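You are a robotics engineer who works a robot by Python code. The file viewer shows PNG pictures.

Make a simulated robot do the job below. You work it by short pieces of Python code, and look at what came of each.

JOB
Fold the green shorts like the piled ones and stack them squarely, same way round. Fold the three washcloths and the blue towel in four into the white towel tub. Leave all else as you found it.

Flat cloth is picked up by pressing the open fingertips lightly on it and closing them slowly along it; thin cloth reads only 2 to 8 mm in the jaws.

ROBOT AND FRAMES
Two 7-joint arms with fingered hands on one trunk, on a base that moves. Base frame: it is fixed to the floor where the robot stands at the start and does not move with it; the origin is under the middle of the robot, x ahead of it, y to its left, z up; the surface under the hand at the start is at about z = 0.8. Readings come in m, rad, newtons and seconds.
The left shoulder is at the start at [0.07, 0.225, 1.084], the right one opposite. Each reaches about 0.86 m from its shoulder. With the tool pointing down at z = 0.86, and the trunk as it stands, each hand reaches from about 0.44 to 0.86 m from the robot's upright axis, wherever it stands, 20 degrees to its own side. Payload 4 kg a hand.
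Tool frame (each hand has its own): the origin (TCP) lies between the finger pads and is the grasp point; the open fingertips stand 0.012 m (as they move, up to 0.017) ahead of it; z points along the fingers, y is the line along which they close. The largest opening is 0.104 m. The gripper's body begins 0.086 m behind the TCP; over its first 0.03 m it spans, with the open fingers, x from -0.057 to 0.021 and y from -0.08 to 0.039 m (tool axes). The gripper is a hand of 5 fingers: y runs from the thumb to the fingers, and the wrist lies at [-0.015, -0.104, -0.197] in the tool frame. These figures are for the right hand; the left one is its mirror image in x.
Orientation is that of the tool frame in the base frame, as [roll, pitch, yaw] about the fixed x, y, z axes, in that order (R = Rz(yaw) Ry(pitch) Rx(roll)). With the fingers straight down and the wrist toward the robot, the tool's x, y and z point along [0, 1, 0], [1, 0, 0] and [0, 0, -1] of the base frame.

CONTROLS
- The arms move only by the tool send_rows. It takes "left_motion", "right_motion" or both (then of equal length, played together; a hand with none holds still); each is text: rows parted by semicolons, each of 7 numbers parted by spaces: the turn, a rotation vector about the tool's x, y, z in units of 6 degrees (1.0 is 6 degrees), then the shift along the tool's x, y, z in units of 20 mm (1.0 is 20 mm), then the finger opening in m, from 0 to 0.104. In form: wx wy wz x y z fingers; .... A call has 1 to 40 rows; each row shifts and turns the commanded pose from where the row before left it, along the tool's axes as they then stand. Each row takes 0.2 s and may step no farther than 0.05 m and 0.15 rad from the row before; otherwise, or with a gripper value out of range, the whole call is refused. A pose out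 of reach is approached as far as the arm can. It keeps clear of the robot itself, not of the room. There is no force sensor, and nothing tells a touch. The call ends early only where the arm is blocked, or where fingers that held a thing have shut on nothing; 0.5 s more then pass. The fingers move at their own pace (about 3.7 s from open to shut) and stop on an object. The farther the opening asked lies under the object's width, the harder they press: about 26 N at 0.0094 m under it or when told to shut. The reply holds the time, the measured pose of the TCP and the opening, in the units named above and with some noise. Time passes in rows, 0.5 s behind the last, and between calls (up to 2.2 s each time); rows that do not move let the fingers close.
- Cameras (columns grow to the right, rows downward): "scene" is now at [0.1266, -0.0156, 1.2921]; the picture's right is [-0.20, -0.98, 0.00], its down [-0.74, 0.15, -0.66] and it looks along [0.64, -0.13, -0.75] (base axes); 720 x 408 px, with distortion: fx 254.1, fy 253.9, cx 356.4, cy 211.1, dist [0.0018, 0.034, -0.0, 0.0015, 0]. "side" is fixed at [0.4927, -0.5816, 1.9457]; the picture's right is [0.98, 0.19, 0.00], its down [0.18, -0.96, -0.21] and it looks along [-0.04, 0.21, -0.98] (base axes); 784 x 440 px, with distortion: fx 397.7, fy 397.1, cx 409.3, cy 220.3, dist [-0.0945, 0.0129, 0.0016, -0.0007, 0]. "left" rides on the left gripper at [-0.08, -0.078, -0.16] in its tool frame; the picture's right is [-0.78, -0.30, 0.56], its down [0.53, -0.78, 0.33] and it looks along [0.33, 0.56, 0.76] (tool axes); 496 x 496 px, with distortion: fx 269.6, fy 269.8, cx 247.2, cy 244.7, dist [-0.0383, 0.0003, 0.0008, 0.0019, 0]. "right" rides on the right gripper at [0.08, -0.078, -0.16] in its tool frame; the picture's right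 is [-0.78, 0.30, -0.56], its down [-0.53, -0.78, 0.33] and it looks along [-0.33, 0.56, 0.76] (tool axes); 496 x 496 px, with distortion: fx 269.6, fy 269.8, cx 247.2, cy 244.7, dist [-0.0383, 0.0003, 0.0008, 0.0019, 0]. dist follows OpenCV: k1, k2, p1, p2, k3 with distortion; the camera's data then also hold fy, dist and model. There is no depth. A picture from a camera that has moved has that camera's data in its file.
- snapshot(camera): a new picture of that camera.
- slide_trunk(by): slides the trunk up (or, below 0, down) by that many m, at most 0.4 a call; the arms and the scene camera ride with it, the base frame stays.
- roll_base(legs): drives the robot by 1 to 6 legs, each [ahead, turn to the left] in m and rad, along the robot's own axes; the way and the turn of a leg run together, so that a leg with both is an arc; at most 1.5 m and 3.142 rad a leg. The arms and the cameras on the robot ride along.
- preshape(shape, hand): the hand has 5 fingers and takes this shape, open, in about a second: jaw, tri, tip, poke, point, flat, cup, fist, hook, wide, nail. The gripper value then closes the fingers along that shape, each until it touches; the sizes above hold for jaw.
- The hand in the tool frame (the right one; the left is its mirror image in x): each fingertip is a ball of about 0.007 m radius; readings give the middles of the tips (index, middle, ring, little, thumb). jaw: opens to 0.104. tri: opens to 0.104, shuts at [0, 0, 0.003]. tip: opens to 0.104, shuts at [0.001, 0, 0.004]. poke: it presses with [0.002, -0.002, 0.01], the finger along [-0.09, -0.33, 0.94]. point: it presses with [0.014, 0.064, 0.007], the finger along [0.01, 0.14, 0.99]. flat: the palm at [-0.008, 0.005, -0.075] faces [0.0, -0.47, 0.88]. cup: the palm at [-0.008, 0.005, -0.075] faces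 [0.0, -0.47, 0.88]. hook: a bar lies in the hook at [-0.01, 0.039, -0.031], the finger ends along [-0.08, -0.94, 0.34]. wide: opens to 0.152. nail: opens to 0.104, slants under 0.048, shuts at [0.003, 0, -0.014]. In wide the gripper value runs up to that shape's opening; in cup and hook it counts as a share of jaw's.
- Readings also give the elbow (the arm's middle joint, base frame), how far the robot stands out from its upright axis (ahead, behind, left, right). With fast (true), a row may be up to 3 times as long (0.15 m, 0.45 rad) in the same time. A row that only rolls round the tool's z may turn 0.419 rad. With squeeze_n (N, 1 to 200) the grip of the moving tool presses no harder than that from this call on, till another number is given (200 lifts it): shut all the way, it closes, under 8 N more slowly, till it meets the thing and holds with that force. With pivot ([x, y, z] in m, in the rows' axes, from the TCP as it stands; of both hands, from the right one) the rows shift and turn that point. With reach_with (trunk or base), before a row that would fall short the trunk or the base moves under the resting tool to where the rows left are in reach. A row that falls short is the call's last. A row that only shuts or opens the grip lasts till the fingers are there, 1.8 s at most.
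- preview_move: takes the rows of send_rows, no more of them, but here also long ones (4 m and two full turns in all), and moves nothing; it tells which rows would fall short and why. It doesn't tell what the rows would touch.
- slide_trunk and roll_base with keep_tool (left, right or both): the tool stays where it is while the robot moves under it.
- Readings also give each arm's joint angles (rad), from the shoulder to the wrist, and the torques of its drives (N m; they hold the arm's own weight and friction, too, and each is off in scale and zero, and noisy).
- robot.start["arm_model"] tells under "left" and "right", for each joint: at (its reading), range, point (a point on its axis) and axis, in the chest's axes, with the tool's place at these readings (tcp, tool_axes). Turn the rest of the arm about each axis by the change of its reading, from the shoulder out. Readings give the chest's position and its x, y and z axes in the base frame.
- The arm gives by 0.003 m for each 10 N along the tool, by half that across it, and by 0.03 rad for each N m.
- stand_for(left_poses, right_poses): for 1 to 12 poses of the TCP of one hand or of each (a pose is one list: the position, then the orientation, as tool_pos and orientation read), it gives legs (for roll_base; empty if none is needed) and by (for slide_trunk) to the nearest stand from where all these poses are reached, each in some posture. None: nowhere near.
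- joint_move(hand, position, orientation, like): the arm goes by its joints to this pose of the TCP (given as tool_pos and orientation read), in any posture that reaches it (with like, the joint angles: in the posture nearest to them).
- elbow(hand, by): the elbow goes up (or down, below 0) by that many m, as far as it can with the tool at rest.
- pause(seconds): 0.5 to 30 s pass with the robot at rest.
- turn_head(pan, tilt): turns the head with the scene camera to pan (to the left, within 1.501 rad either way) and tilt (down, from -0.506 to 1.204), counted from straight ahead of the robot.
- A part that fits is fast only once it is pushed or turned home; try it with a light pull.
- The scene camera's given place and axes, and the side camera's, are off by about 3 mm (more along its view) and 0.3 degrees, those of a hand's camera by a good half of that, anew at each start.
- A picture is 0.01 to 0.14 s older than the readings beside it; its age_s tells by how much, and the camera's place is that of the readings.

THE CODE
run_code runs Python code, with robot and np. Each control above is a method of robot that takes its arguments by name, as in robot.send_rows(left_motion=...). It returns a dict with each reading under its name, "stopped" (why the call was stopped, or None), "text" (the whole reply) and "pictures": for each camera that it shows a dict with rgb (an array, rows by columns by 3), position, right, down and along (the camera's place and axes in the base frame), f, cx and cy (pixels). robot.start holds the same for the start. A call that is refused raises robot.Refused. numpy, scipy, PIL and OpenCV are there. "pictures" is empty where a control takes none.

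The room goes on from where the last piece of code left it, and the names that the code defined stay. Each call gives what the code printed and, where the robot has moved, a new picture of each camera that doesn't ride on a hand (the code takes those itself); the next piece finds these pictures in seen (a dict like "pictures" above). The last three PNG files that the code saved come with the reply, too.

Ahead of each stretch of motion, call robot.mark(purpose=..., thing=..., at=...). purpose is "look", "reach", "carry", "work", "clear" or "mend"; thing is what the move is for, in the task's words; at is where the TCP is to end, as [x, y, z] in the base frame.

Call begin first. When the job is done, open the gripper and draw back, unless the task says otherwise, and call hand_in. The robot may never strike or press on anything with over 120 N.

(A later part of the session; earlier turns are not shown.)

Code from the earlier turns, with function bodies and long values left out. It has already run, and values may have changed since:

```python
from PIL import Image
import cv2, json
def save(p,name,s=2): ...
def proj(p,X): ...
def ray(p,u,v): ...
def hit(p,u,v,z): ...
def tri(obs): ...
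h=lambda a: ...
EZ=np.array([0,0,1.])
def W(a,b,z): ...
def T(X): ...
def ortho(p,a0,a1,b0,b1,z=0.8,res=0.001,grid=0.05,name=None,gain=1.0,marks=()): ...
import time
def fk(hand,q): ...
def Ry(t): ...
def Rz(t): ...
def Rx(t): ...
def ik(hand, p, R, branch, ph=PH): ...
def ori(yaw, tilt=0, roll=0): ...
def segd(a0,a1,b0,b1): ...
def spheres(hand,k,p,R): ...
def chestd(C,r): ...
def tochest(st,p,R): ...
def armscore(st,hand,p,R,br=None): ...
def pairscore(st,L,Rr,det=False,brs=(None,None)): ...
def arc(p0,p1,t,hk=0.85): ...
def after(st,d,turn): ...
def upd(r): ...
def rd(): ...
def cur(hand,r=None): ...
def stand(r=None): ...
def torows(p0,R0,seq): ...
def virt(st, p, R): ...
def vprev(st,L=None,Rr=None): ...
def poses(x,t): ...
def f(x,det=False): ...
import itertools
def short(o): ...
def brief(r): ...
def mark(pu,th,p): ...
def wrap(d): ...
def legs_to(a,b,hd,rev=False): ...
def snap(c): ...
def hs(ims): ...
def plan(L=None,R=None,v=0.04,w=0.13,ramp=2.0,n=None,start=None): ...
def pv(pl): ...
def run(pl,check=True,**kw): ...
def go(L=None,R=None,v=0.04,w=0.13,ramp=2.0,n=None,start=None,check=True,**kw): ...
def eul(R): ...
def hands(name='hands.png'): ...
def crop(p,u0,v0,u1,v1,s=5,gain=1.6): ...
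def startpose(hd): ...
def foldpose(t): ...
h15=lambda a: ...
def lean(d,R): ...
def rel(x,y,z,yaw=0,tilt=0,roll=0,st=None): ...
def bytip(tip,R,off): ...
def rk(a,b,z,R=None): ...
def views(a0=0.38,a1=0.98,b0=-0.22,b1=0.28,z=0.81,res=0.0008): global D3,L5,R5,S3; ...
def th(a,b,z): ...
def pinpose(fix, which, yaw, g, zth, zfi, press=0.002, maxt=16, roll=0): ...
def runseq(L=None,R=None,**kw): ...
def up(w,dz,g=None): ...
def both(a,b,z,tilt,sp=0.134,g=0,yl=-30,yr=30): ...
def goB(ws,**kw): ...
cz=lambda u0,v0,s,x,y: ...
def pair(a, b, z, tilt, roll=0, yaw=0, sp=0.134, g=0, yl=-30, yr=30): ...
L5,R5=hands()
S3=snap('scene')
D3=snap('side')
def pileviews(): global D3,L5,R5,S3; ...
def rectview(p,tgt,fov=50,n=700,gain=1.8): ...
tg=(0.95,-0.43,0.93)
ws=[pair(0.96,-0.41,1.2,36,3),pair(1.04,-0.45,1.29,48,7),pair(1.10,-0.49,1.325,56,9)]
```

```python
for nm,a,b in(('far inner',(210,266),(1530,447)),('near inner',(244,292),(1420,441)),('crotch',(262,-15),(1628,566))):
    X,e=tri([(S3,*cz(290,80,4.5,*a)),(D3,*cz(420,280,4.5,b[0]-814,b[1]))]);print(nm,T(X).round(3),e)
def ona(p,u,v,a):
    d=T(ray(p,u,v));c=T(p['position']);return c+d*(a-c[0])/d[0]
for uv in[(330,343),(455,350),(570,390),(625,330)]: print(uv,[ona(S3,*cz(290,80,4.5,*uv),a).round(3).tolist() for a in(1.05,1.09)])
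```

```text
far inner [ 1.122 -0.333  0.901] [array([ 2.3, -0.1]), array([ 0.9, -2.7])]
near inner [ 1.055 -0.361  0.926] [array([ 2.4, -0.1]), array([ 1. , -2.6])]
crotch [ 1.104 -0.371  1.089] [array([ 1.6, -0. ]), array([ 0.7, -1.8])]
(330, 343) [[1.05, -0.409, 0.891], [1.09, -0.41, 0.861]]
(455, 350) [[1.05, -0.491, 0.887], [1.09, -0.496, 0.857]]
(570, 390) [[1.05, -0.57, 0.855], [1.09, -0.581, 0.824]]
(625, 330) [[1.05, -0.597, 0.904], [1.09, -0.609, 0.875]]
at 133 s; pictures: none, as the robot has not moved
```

```python
def simchain(rowsets,Lb,mu,drag,bow,L=0.435,n=16,zs=0.825,dt=6e-4,tail=0.8):
    # rowsets: (B,K,2) TCP path, one point per 0.2 s; returns frames
    rowsets=np.array(rowsets,float);B,K,_=rowsets.shape;l=L/n;g=9.81
    Lb,mu,drag,bow=[np.broadcast_to(np.array(x,float),(B,))[:,None] for x in(Lb,mu,drag,bow)]
    k0=np.zeros((B,n-1));k0[:,n-8:]=-bow/7
    X=np.zeros((B,n+1,2));X[:]=rowsets[:,:1];X[:,:,1]-=np.arange(n+1)*l;V=np.zeros_like(X);top=rowsets[:,0].copy()
    EI=g*Lb**3;fr=[];T0=1.2;steps=int((T0+0.2*(K-1)+tail)/dt)
    for s in range(steps):
        t=s*dt-T0;u=np.clip(t/0.2,0,K-1-1e-9);i=int(u);aim=rowsets[:,i]*(1-(u-i))+rowsets[:,i+1]*(u-i);top+=(aim-top)*dt/0.1
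        E=X[:,1:]-X[:,:-1];th=np.arctan2(E[...,0],-E[...,1]);N=np.stack([np.cos(th),np.sin(th)],-1)
        om=((V[:,1:]-V[:,:-1])*N).sum(-1)/l
        M=EI/l*(((np.diff(th,axis=1)+np.pi)%(2*np.pi)-np.pi-k0)+0.004*np.diff(om,axis=1))
        tq=np.zeros((B,n));tq[:,:-1]+=M;tq[:,1:]-=M
        F=np.zeros_like(X);f=tq[...,None]*N/l;F[:,1:]+=f;F[:,:-1]-=f
        A=F/l;A[...,1]-=g;A-=V*((drag+(8 if t<-0.1 else 0))[...,None])
        Xo=X.copy();X=X+(V+A*dt)*dt
        for it in range(2):
            X[:,0]=top
            for o in(0,1):
                d=X[:,o+1::2]-X[:,o:-1:2];nn=np.linalg.norm(d,axis=-1,keepdims=True);c=d*(1-l/nn)/2;X[:,o:-1:2]+=c;X[:,o+1::2]-=c
        X[:,0]=top
        pen=np.maximum(zs-X[...,1],0);dx=X[...,0]-Xo[...,0];X[...,1]+=pen;X[...,0]-=np.sign(dx)*np.minimum(np.abs(dx),mu*pen)
        X[...,0]=np.minimum(X[...,0],1.2)
        V=(X-Xo)/dt
        if t>=0 and s%int(0.1/dt)==0: fr.append(X.copy())
    return np.array(fr)
def pad(p,K): return list(p)+[p[-1]]*(K-len(p))
paths={
 'old':[(1.085,1.28),(1.088,1.275),(1.088,1.268),(1.085,1.26),(1.08,1.255),(1.065,1.24),(1.05,1.225),(1.03,1.217),(1.01,1.21),(0.98,1.18),(0.95,1.155),(0.92,1.125),(0.895,1.095)],
 'slowarc':[(1.12,1.27),(1.10,1.258),(1.075,1.25),(1.05,1.243),(1.025,1.236),(1.0,1.228),(0.975,1.217),(0.95,1.2),(0.925,1.175),(0.905,1.145),(0.89,1.11),(0.885,1.08)],
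 'brisk':[(1.12,1.275),(1.072,1.265),(1.026,1.247),(0.983,1.223),(0.945,1.192),(0.915,1.153),(0.895,1.11),(0.885,1.08)],
 'fast':[(1.12,1.275),(1.03,1.26),(0.95,1.2),(0.905,1.135),(0.885,1.08)],
 'swing':[(0.95,1.29),(1.0,1.29),(1.05,1.285),(1.09,1.28),(1.03,1.255),(0.96,1.2),(0.91,1.135),(0.885,1.08)]}
par=list(itertools.product((0.04,0.065),(0.3,0.6),(0.5,3.0),(0.0,0.7)))
K=13;rs=[pad(p,K) for p in paths.values() for _ in par];pp=np.array(par*len(paths))
t0=time.time();fr=simchain(rs,*pp.T);print(time.time()-t0)
for i,k in enumerate(paths):
    Xf=fr[-1,i*len(par):(i+1)*len(par)];print(k,' '.join('%.2f%s'%(x[-1,0],'+' if x[-1,0]>x[-3,0] else '-') for x in Xf))
print(par);print((fr[0,:len(par),-1,0]-1.085).round(3))
```

```text
2.0488193035125732
old 1.09+ 0.98- 1.09+ 1.03+ 1.09+ 1.09+ 1.09+ 1.10+ 1.09+ 1.00- 1.09+ 1.02- 1.09+ 1.09+ 1.09+ 1.08-
slowarc 1.06+ 1.05+ 1.08+ 1.07+ 1.08+ 1.07+ 1.09+ 1.08+ 1.09+ 1.06+ 1.10+ 1.08+ 1.11+ 1.07+ 1.11+ 1.08+
brisk 1.05+ 1.06+ 1.08+ 1.08+ 1.07+ 1.08+ 1.09+ 1.10+ 1.08+ 1.08+ 1.10+ 1.09+ 1.10+ 1.09+ 1.11+ 1.09+
fast 1.02+ 1.04+ 1.08+ 1.08+ 1.02+ 1.05+ 1.09+ 1.09+ 1.05+ 1.07+ 1.09+ 1.10+ 1.06+ 1.07+ 1.09+ 1.10+
swing 1.01+ 1.01+ 1.10+ 1.10+ 1.05+ 1.05+ 1.11+ 1.11+ 1.04+ 1.05+ 1.11+ 1.12+ 1.07+ 1.08+ 1.09+ 1.11+
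[(0.04, 0.3, 0.5, 0.0), (0.04, 0.3, 0.5, 0.7), (0.04, 0.3, 3.0, 0.0), (0.04, 0.3, 3.0, 0.7), (0.04, 0.6, 0.5, 0.0), (0.04, 0.6, 0.5, 0.7), (0.04, 0.6, 3.0, 0.0), (0.04, 0.6, 3.0, 0.7), (0.065, 0.3, 0.5, 0.0), (0.065, 0.3, 0.5, 0.7), (0.065, 0.3, 3.0, 0.0), (0.065, 0.3, 3.0, 0.7), (0.065, 0.6, 0.5, 0.0), (0.065, 0.6, 0.5, 0.7), (0.065, 0.6, 3.0, 0.0), (0.065, 0.6, 3.0, 0.7)]
[-0.    -0.004 -0.    -0.004 -0.    -0.004 -0.    -0.004 -0.    -0.011
 -0.    -0.011 -0.    -0.011 -0.    -0.011]
at 133 s; pictures: none, as the robot has not moved
```

```python
paths['brisk2']=[(1.115,1.285),(1.067,1.273),(1.02,1.255),(0.977,1.23),(0.94,1.197),(0.91,1.157),(0.892,1.112),(0.885,1.08)]
paths['swing2']=[(1.0,1.30),(1.048,1.295),(1.096,1.288),(1.12,1.28),(1.072,1.268),(1.026,1.25),(0.983,1.225),(0.945,1.193),(0.915,1.153),(0.895,1.11),(0.885,1.08)]
par=list(itertools.product((0.06,0.09),(0.3,0.6),(0.5,3.0),(1.0,1.8)))
rs=[pad(p,K) for p in paths.values() for _ in par];pp=np.array(par*len(paths))
fr=simchain(rs,*pp.T,dt=4e-4)
for i,k in enumerate(paths):
    Xf=fr[-1,i*len(par):(i+1)*len(par)];print(k,' '.join('%.2f%s'%(x[-1,0],'+' if x[-1,0]>x[-3,0] else '-') for x in Xf))
print((fr[0,:len(par),-1,0]-1.085).round(3))
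```

```text
old 0.91- 0.91- 0.98- 0.95- 1.08- 1.06- 1.08- 1.06- 0.92- 0.91- 0.97- 0.93- 1.06- 1.03- 1.06- 1.03-
slowarc 1.06+ 0.85- 1.08+ 0.90- 1.07+ 1.07+ 1.08+ 1.09+ 1.08- 0.87- 1.09- 0.88- 1.09- 0.95- 1.09- 1.00-
brisk 1.08+ 1.10+ 1.08+ 1.08- 1.09+ 1.09+ 1.08+ 1.09+ 1.08- 0.82- 1.08- 0.87- 1.09- 0.91- 1.09- 1.00-
fast 1.06+ 1.08+ 1.11+ 1.11+ 1.07+ 1.08+ 1.10+ 1.10+ 1.11+ 0.90- 1.14+ 0.95- 1.09+ 1.08- 1.12+ 1.08-
swing 1.05+ 1.07+ 1.12+ 1.11+ 1.07+ 1.09+ 1.11+ 1.10+ 1.12+ 1.12+ 1.15+ 1.01- 1.13+ 1.12+ 1.12+ 1.09-
brisk2 1.05+ 0.84- 1.09+ 0.92- 1.04+ 1.05- 1.08+ 1.06- 0.87- 0.81- 1.04- 0.86- 1.05- 0.87- 1.06- 0.96-
swing2 1.04+ 1.07+ 1.10+ 1.11+ 1.06+ 1.09+ 1.10+ 1.09+ 1.11+ 0.78- 1.10- 0.86- 1.11+ 0.81- 1.12+ 1.00-
[-0.014 -0.024 -0.014 -0.024 -0.014 -0.024 -0.014 -0.024 -0.026 -0.046
 -0.026 -0.046 -0.026 -0.046 -0.026 -0.046]
at 133 s; pictures: none, as the robot has not moved
```

```python
par=list(itertools.product((0.055,0.085),(0.3,0.6),(0.7,3.0),(0.0,1.0,1.7)))
cands={}
for amp,top,v1,zl in itertools.product((0.10,0.15),(1.07,1.10),(0.06,0.085),(0,0.02)):
    lo=top-amp
    p=[(1.10,1.325),(1.10-(1.10-lo)*0.3,1.315),(1.10-(1.10-lo)*0.75,1.30),(lo,1.29),(lo+amp*0.3,1.285),(lo+amp*0.75,1.28),(top,1.275),(top-v1,1.25-zl),(top-v1-0.06,1.195-zl),(0.905,1.135-zl/2),(0.885,1.08)]
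    cands[(amp,top,v1,zl)]=p
K=11;rs=[p for p in cands.values() for _ in par];pp=np.array(par*len(cands))
fr=simchain(rs,*pp.T,dt=4e-4)
for i,k in enumerate(cands):
    Xf=fr[-1,i*len(par):(i+1)*len(par)];ok=Xf[:,-1,0]>Xf[:,-3,0];print(k,ok.sum(),len(ok),np.percentile(Xf[ok,-1,0],[10,50,90]).round(3),fr[:,i*len(par):(i+1)*len(par),-1,0].max().round(2))
```

```text
(0.1, 1.07, 0.06, 0) 20 24 [1.032 1.092 1.117] 1.2
(0.1, 1.07, 0.06, 0.02) 13 24 [1.037 1.084 1.127] 1.2
(0.1, 1.07, 0.085, 0) 22 24 [1.003 1.076 1.097] 1.2
(0.1, 1.07, 0.085, 0.02) 14 24 [1.009 1.051 1.104] 1.2
(0.1, 1.1, 0.06, 0) 22 24 [1.052 1.112 1.129] 1.2
(0.1, 1.1, 0.06, 0.02) 18 24 [1.053 1.098 1.13 ] 1.2
(0.1, 1.1, 0.085, 0) 24 24 [1.026 1.102 1.12 ] 1.2
(0.1, 1.1, 0.085, 0.02) 19 24 [1.043 1.097 1.128] 1.2
(0.15, 1.07, 0.06, 0) 22 24 [1.001 1.088 1.116] 1.2
(0.15, 1.07, 0.06, 0.02) 14 24 [1.018 1.062 1.112] 1.2
(0.15, 1.07, 0.085, 0) 24 24 [0.957 1.082 1.11 ] 1.2
(0.15, 1.07, 0.085, 0.02) 18 24 [0.977 1.053 1.103] 1.2
(0.15, 1.1, 0.06, 0) 23 24 [1.039 1.112 1.131] 1.2
(0.15, 1.1, 0.06, 0.02) 17 24 [1.049 1.091 1.124] 1.2
(0.15, 1.1, 0.085, 0) 24 24 [1.005 1.099 1.13 ] 1.2
(0.15, 1.1, 0.085, 0.02) 22 24 [1.027 1.104 1.136] 1.2
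at 133 s; pictures: none, as the robot has not moved
```

```python
tr=[(1.065,-0.48,1.322,55,8.5),(1.01,-0.468,1.312,54,7.5),(0.98,-0.46,1.305,54,7),(1.016,-0.456,1.303,54,6.5),(1.07,-0.455,1.298,55,6),(1.10,-0.452,1.283,56,6),(1.015,-0.44,1.252,52,4.5),(0.955,-0.422,1.198,46,2.5),(0.908,-0.408,1.14,40,0.5),(0.888,-0.404,1.09,35,0)]
ws=[pair(*t) for t in tr]
mark('work','green shorts',ws[-1][0][0])
print(pv(({'left':[w[0] for w in ws],'right':[w[1] for w in ws]},{k:startpose(k) for k in('left','right')})))
runseq(L=[w[0] for w in ws],R=[w[1] for w in ws],fast=True)
pileviews()
ortho(D3,0.8,1.25,-0.7,-0.2,z=0.83,res=0.0006,gain=1.7,name='o1.png');
```

```text
(10, ['every row is in reach'])
t 136.0 stopped None stand [0.311, -0.406, -1.501, 1.13]
  left [0.8889, -0.3385, 1.0891] y [0.71, -0.41, 0.58] z [0.5, -0.29, -0.82] g 0.009 el [0.61, 0.06, 1.12]
     q [1.496, 0.892, -1.274, 2.135, 0.696, -0.916, 0.993] tq [14.23, 1.55, 7.63, -0.8, -1.27, 0.4, -0.02]
  right [0.8879, -0.4708, 1.0895] y [0.71, 0.41, 0.57] z [0.5, 0.29, -0.82] g 0.0076 el [0.62, -0.84, 1.06]
     q [1.246, 0.717, -0.974, 2.091, 0.698, -1.047, 0.784] tq [23.11, 4.22, 6.03, -0.46, -0.64, 0.87, -0.19]
   err left [0.9, -1.5, -0.9] mm 0.29 deg
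   err right [-0.1, 0.2, -0.5] mm 0.18 deg
at 137 s; pictures: scene, side, hands.png, z.png, o1.png
```

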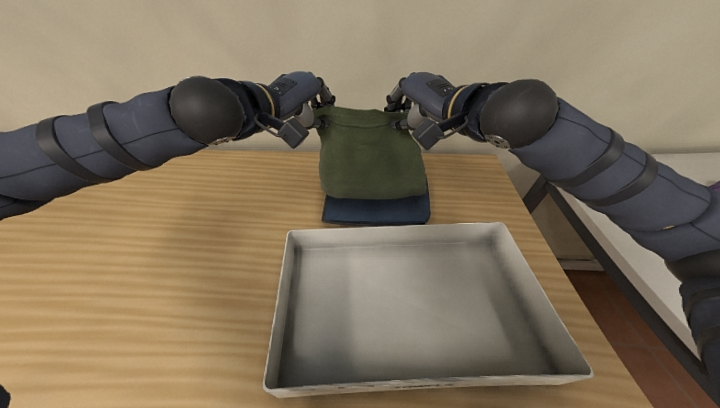

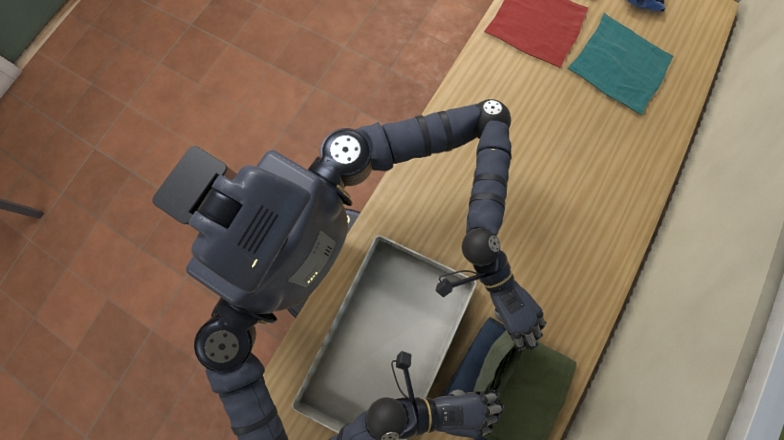

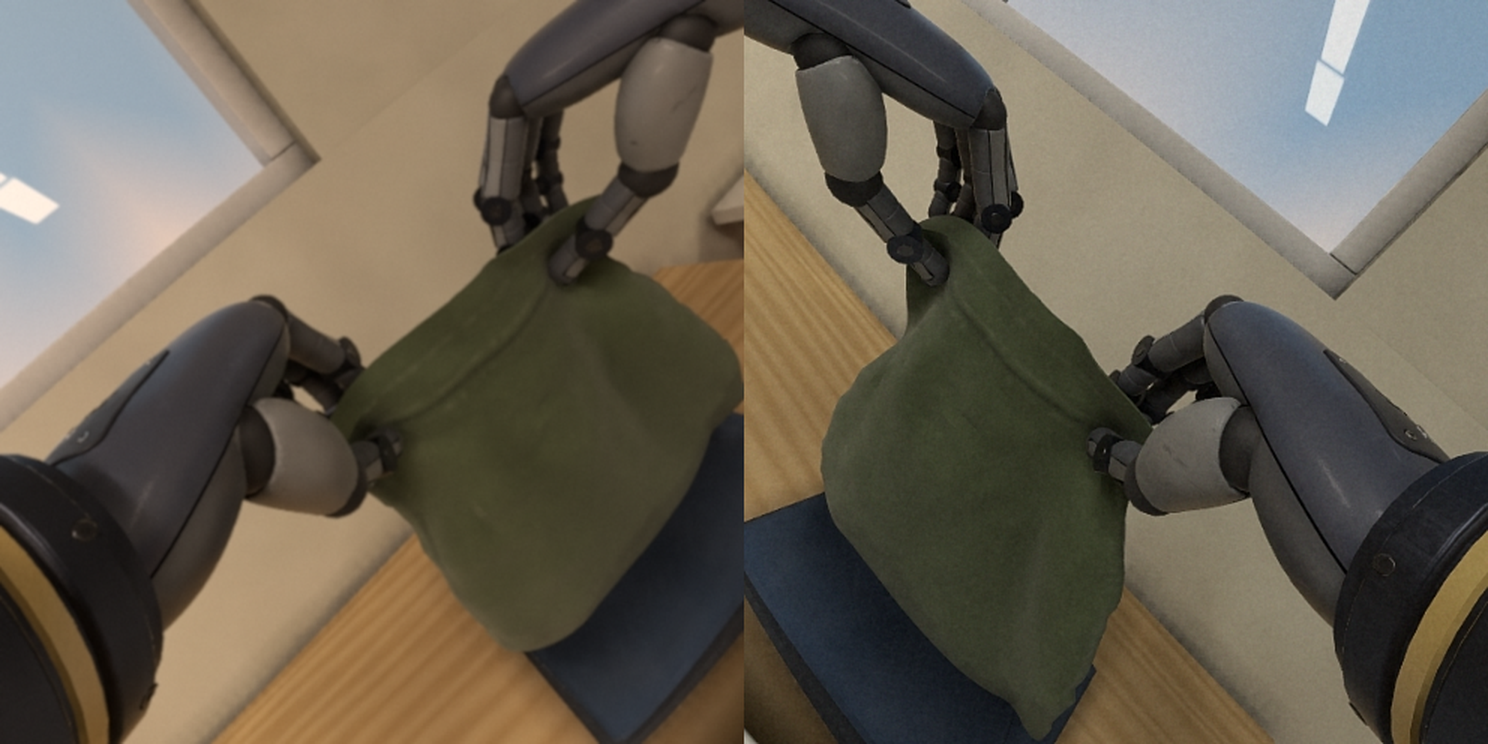

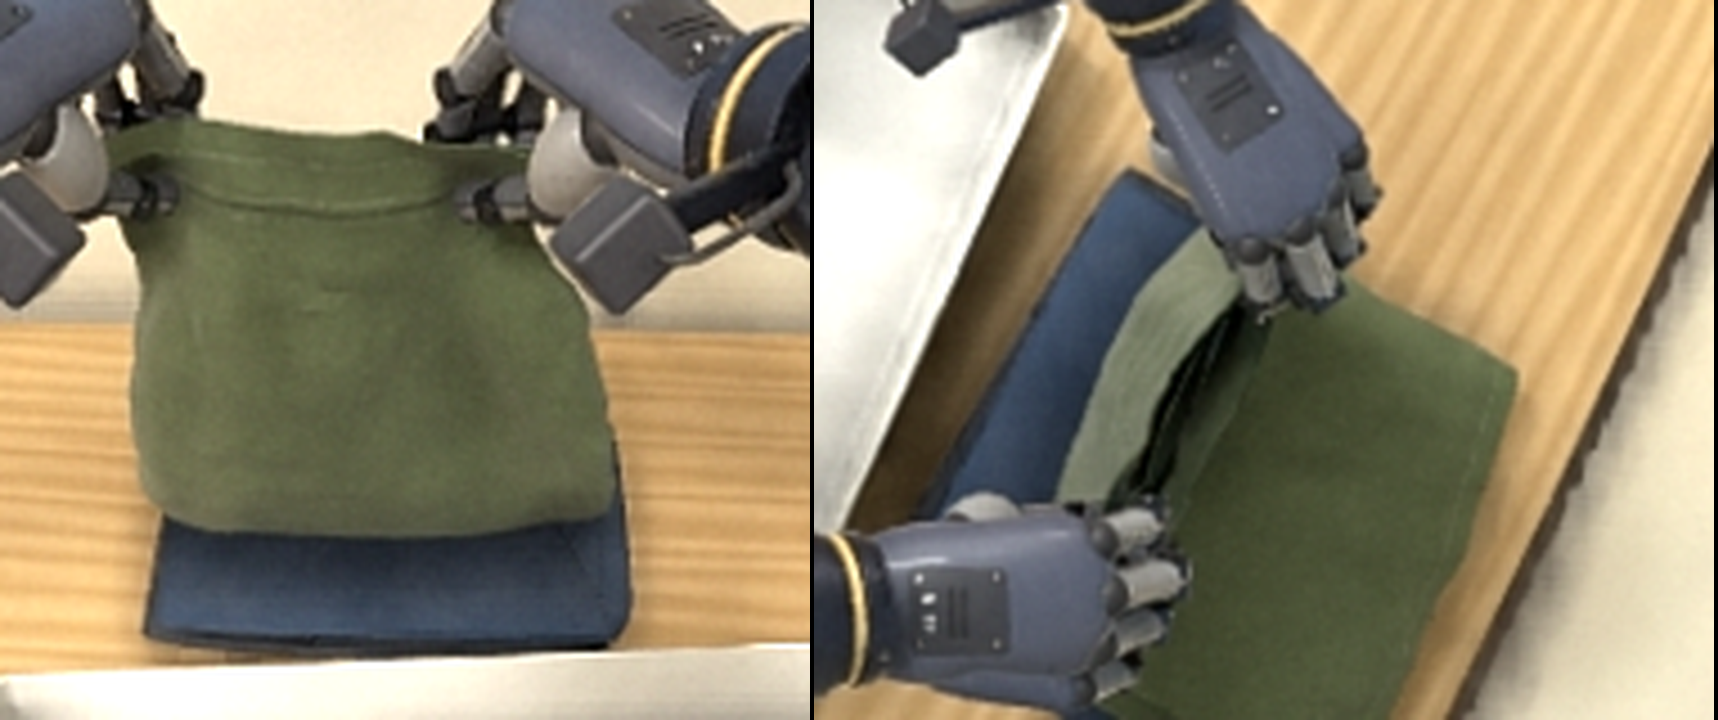

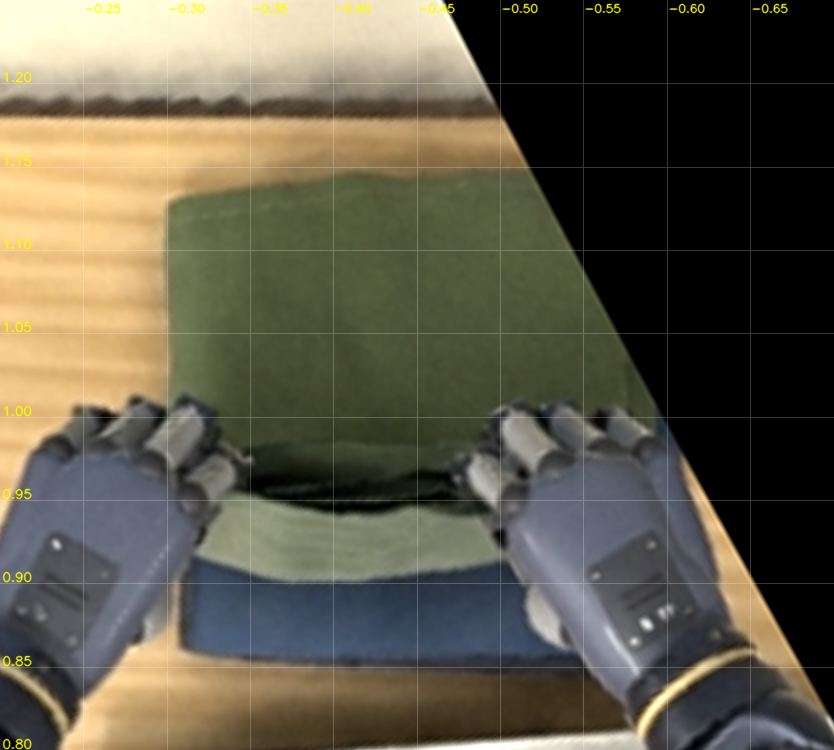

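```python
ws=[pair(0.815,-0.412,1.088,32,0)]
mark('work','green shorts',ws[-1][0][0])
goB(ws,v=0.018)
pileviews()
ortho(D3,0.8,1.25,-0.7,-0.2,z=0.83,res=0.0006,gain=1.7,name='o1.png');
```

```text
t 138.7 stopped None stand [0.311, -0.406, -1.496, 1.132]
  left [0.8144, -0.3458, 1.0878] y [0.73, -0.42, 0.53] z [0.46, -0.27, -0.85] g 0.009 el [0.61, 0.06, 1.13]
     q [1.517, 0.918, -1.239, 2.361, 0.73, -1.115, 1.101] tq [12.22, 1.49, 7.53, -0.87, -1.4, 0.1, 0.09]
  right [0.8143, -0.4788, 1.0878] y [0.73, 0.42, 0.53] z [0.46, 0.27, -0.85] g 0.0076 el [0.6, -0.86, 1.07]
     q [1.255, 0.801, -0.949, 2.327, 0.747, -1.208, 0.897] tq [20.29, 4.21, 4.98, -1.3, -0.78, 0.61, -0.2]
   err left [-0.6, -0.8, -0.2] mm 0.2 deg
   err right [-0.7, 0.2, -0.2] mm 0.2 deg
at 139 s; pictures: scene, side, hands.png, z.png, o1.png
```

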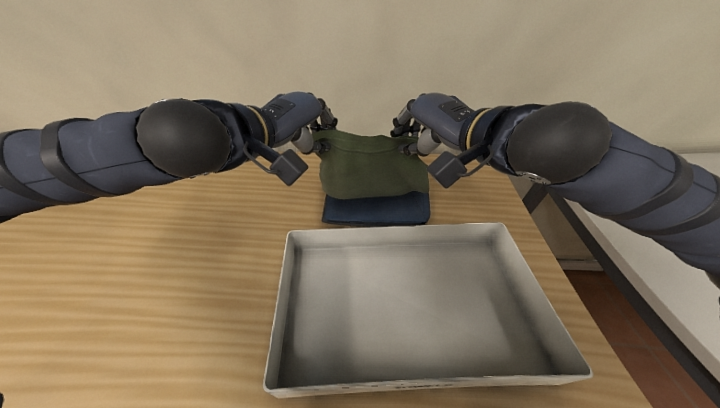

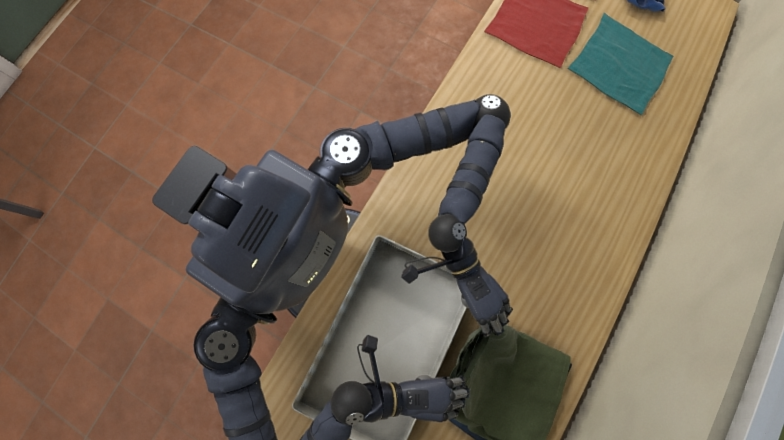

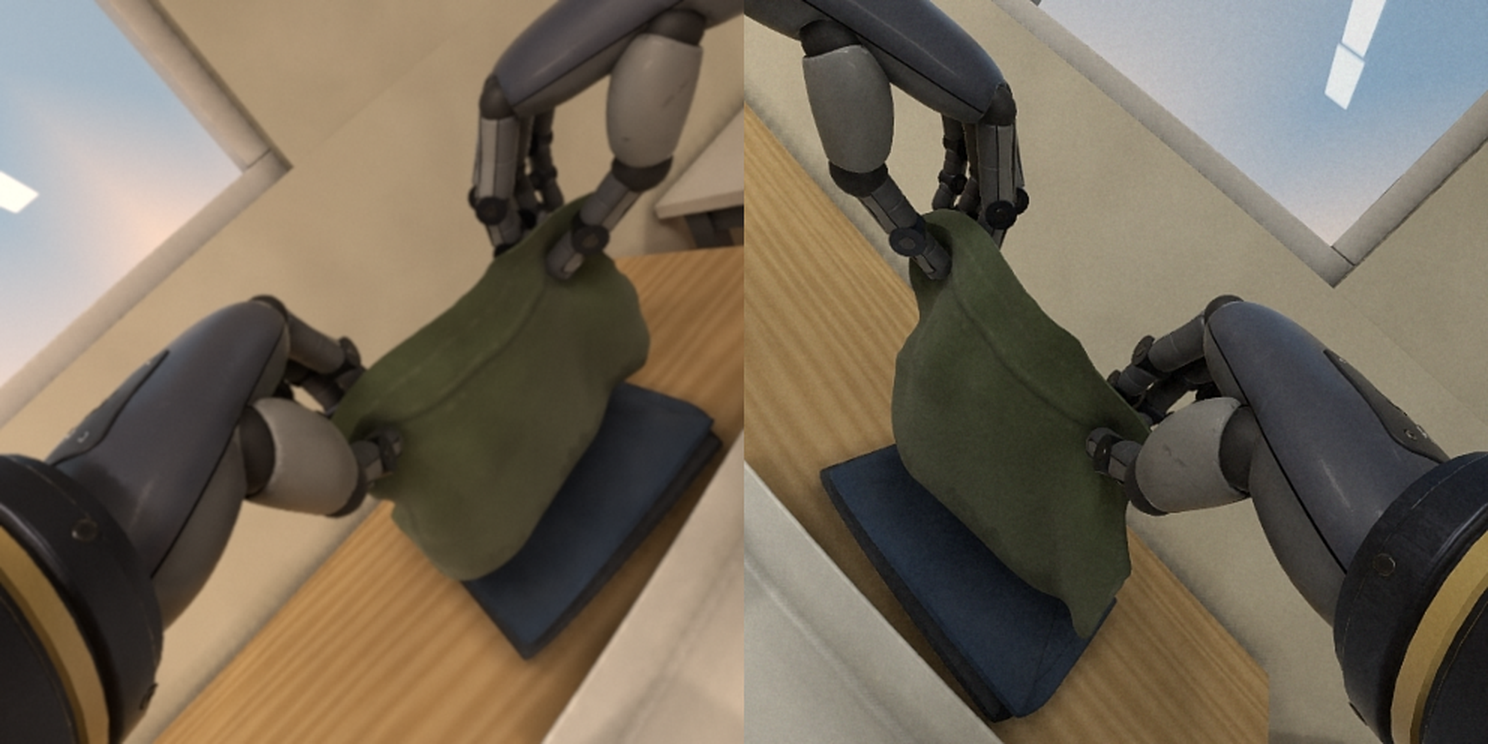

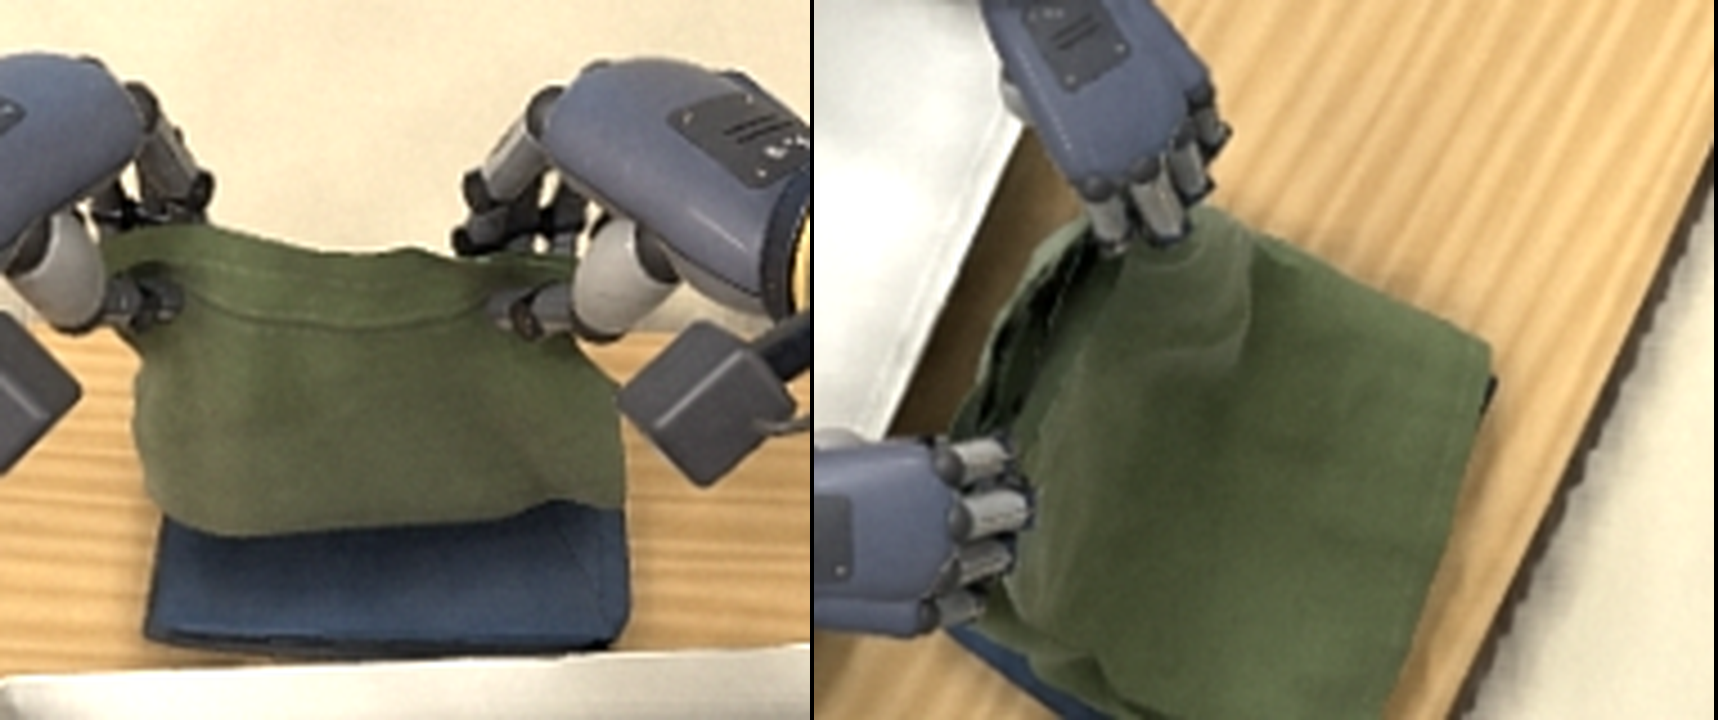

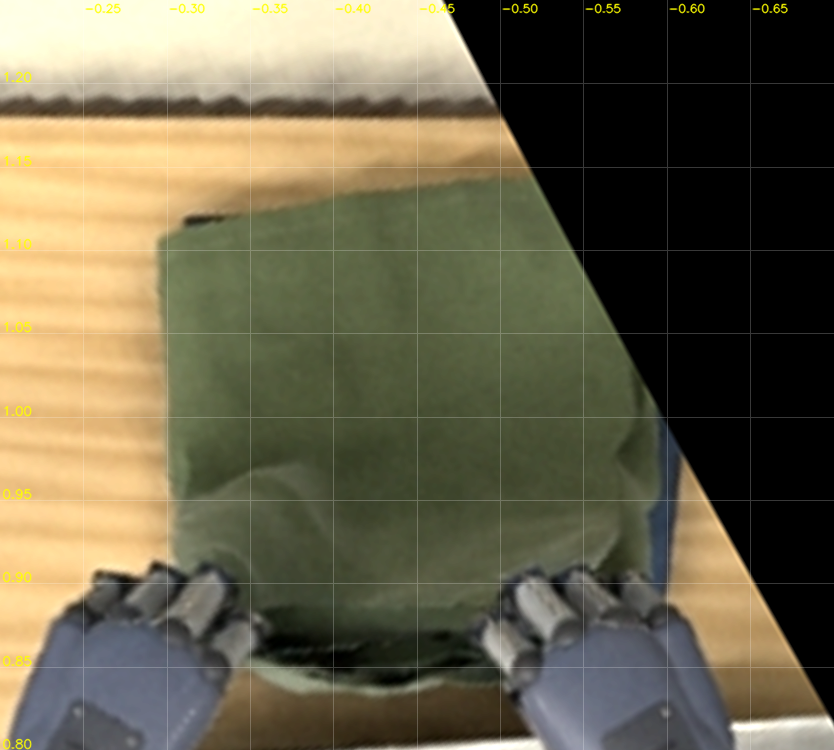

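```python
ws=[pair(0.758,-0.416,1.088,16,0,-13)]
print(pv(plan(L=[ws[0][0]],R=[ws[0][1]],v=0.015)))
mark('work','green shorts',ws[-1][0][0])
goB(ws,v=0.015,w=0.07)
pileviews()
ortho(D3,0.8,1.25,-0.7,-0.2,z=0.83,res=0.0006,gain=1.7,name='o1.png');
```

```text
(7, ['every row is in reach'])
t 141.4 stopped None stand [0.311, -0.406, -1.496, 1.133]
  left [0.7713, -0.3515, 1.0882] y [0.7, -0.66, 0.28] z [0.2, -0.19, -0.96] g 0.0094 el [0.61, 0.06, 1.16]
     q [1.663, 0.897, -1.236, 2.264, 1.279, -1.126, 0.75] tq [12.07, 1.23, 6.61, -2.08, -1.16, 0.44, 0.05]
  right [0.7419, -0.4802, 1.0878] y [0.92, 0.28, 0.28] z [0.27, 0.08, -0.96] g 0.0076 el [0.65, -0.82, 1.12]
     q [1.464, 0.614, -0.967, 2.409, 0.977, -1.78, 1.199] tq [20.45, 2.11, 4.25, -1.89, -0.55, 0.07, -0.15]
   err left [-1.7, -0.8, 0.2] mm 0.19 deg
   err right [-1.0, 1.1, -0.2] mm 0.27 deg
at 142 s; pictures: scene, side, hands.png, z.png, o1.png
```

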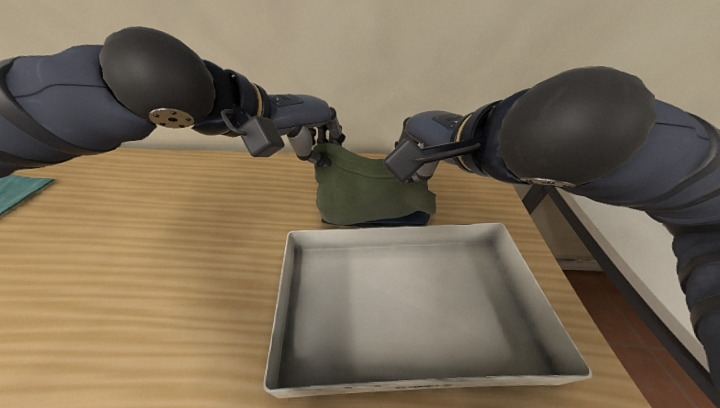

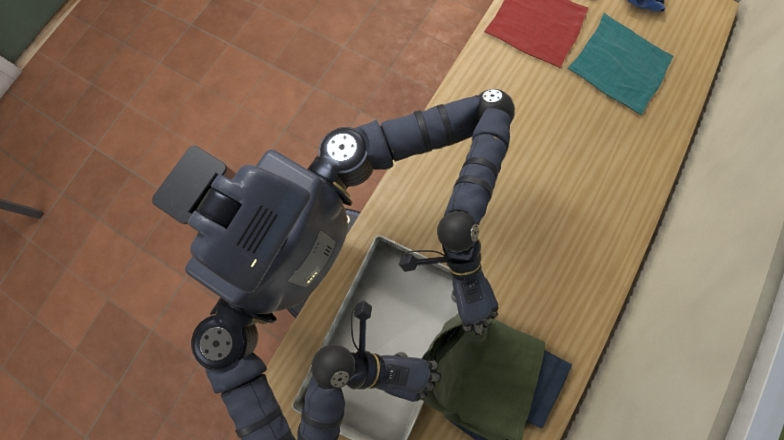

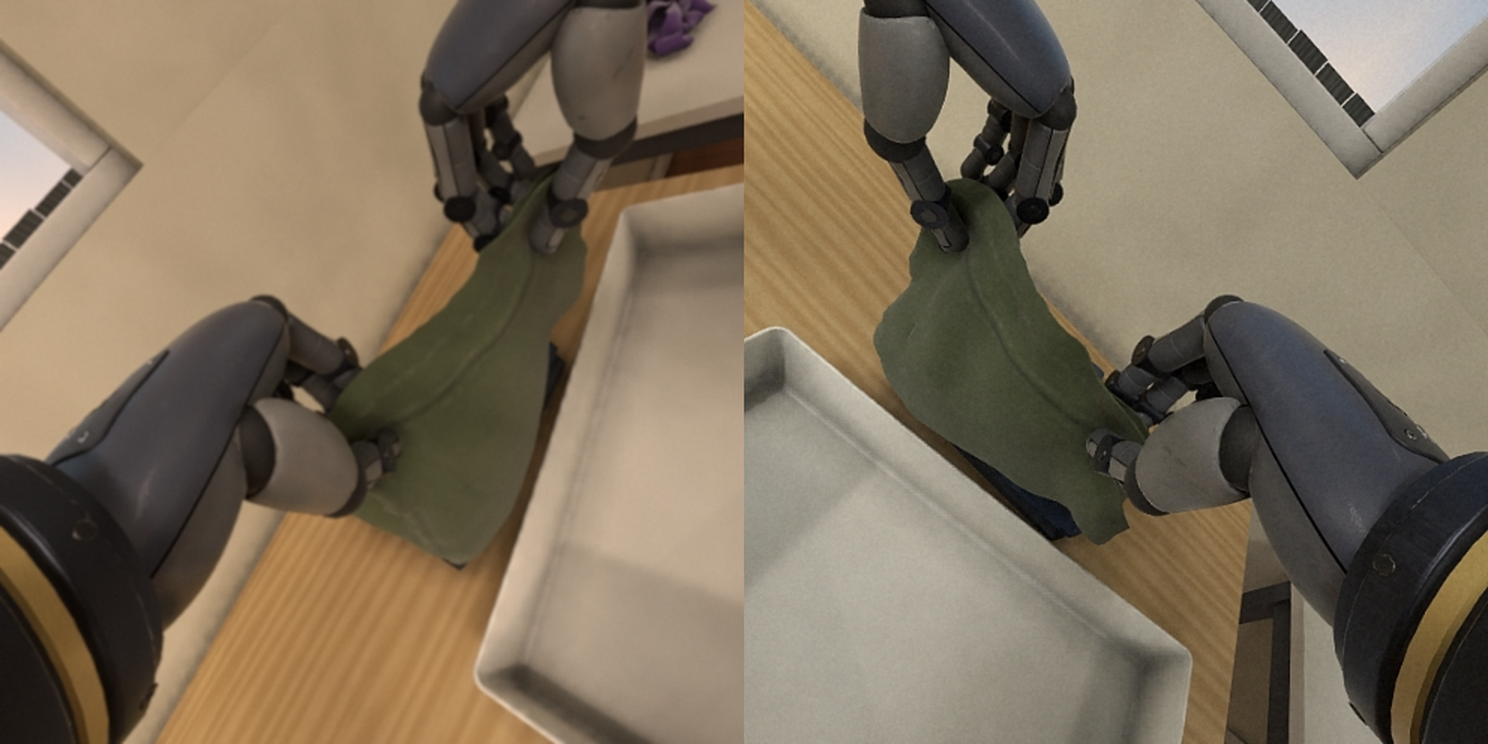

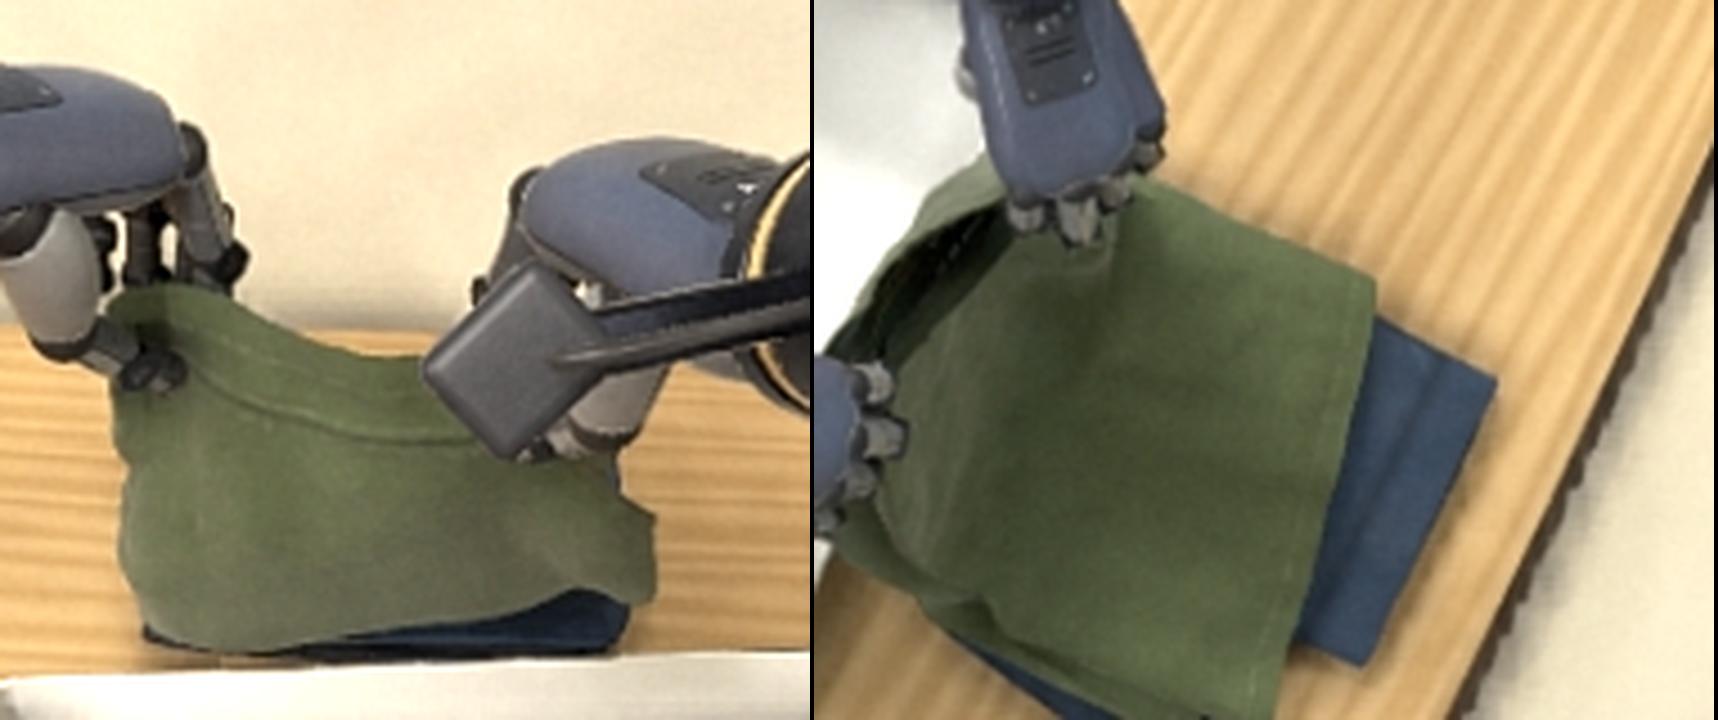

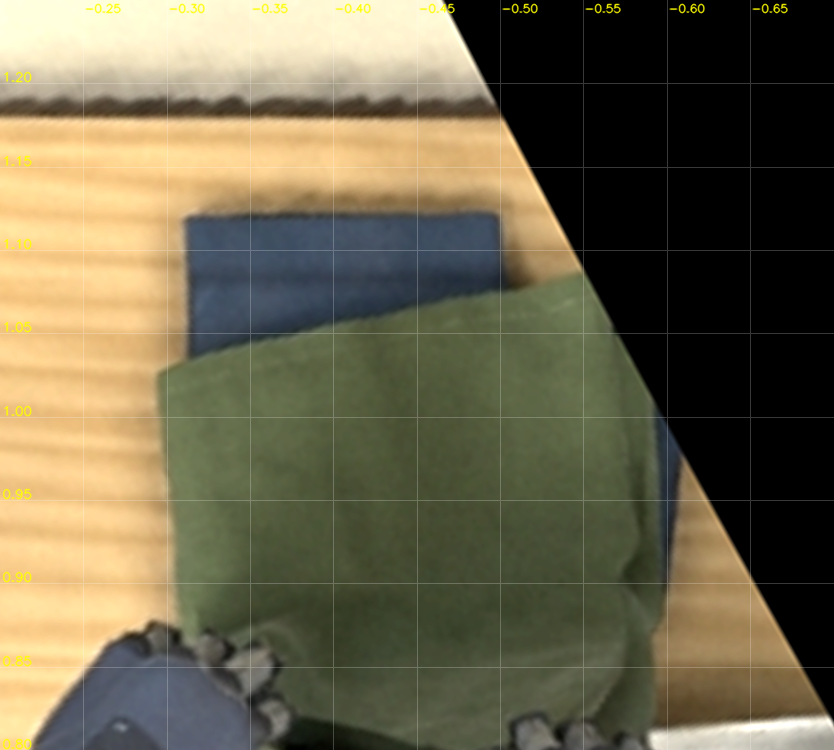

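```python
pl=plan(L=[((0.812,-0.362,1.075),ori(-52,40),0)],R=[((0.742,-0.472,1.082),ori(8,14),0)],v=0.015,w=0.07)
print(pv(pl))
mark('work','green shorts',(0.812,-0.362,1.075))
run(pl)
pileviews()
ortho(D3,0.8,1.25,-0.7,-0.2,z=0.83,res=0.0006,gain=1.7,name='o1.png');
```

```text
(9, ['every row is in reach'])
t 143.9 stopped None stand [0.311, -0.406, -1.496, 1.132]
  left [0.8108, -0.3621, 1.075] y [0.47, -0.6, 0.65] z [0.4, -0.51, -0.76] g 0.0096 el [0.57, 0.09, 1.1]
     q [1.342, 1.047, -1.213, 2.26, 0.934, -0.52, 0.653] tq [11.85, 1.47, 7.64, -0.22, -0.99, 0.73, 0.0]
  right [0.7413, -0.4712, 1.0819] y [0.96, 0.13, 0.25] z [0.24, 0.04, -0.97] g 0.0076 el [0.65, -0.81, 1.18]
     q [1.73, 0.586, -1.25, 2.37, 1.052, -1.763, 1.494] tq [19.36, 1.25, 4.59, -2.27, -0.52, 0.15, -0.08]
   err left [-1.2, -0.1, 0.0] mm 0.2 deg
   err right [-0.7, 0.8, -0.1] mm 0.25 deg
at 144 s; pictures: scene, side, hands.png, z.png, o1.png
```

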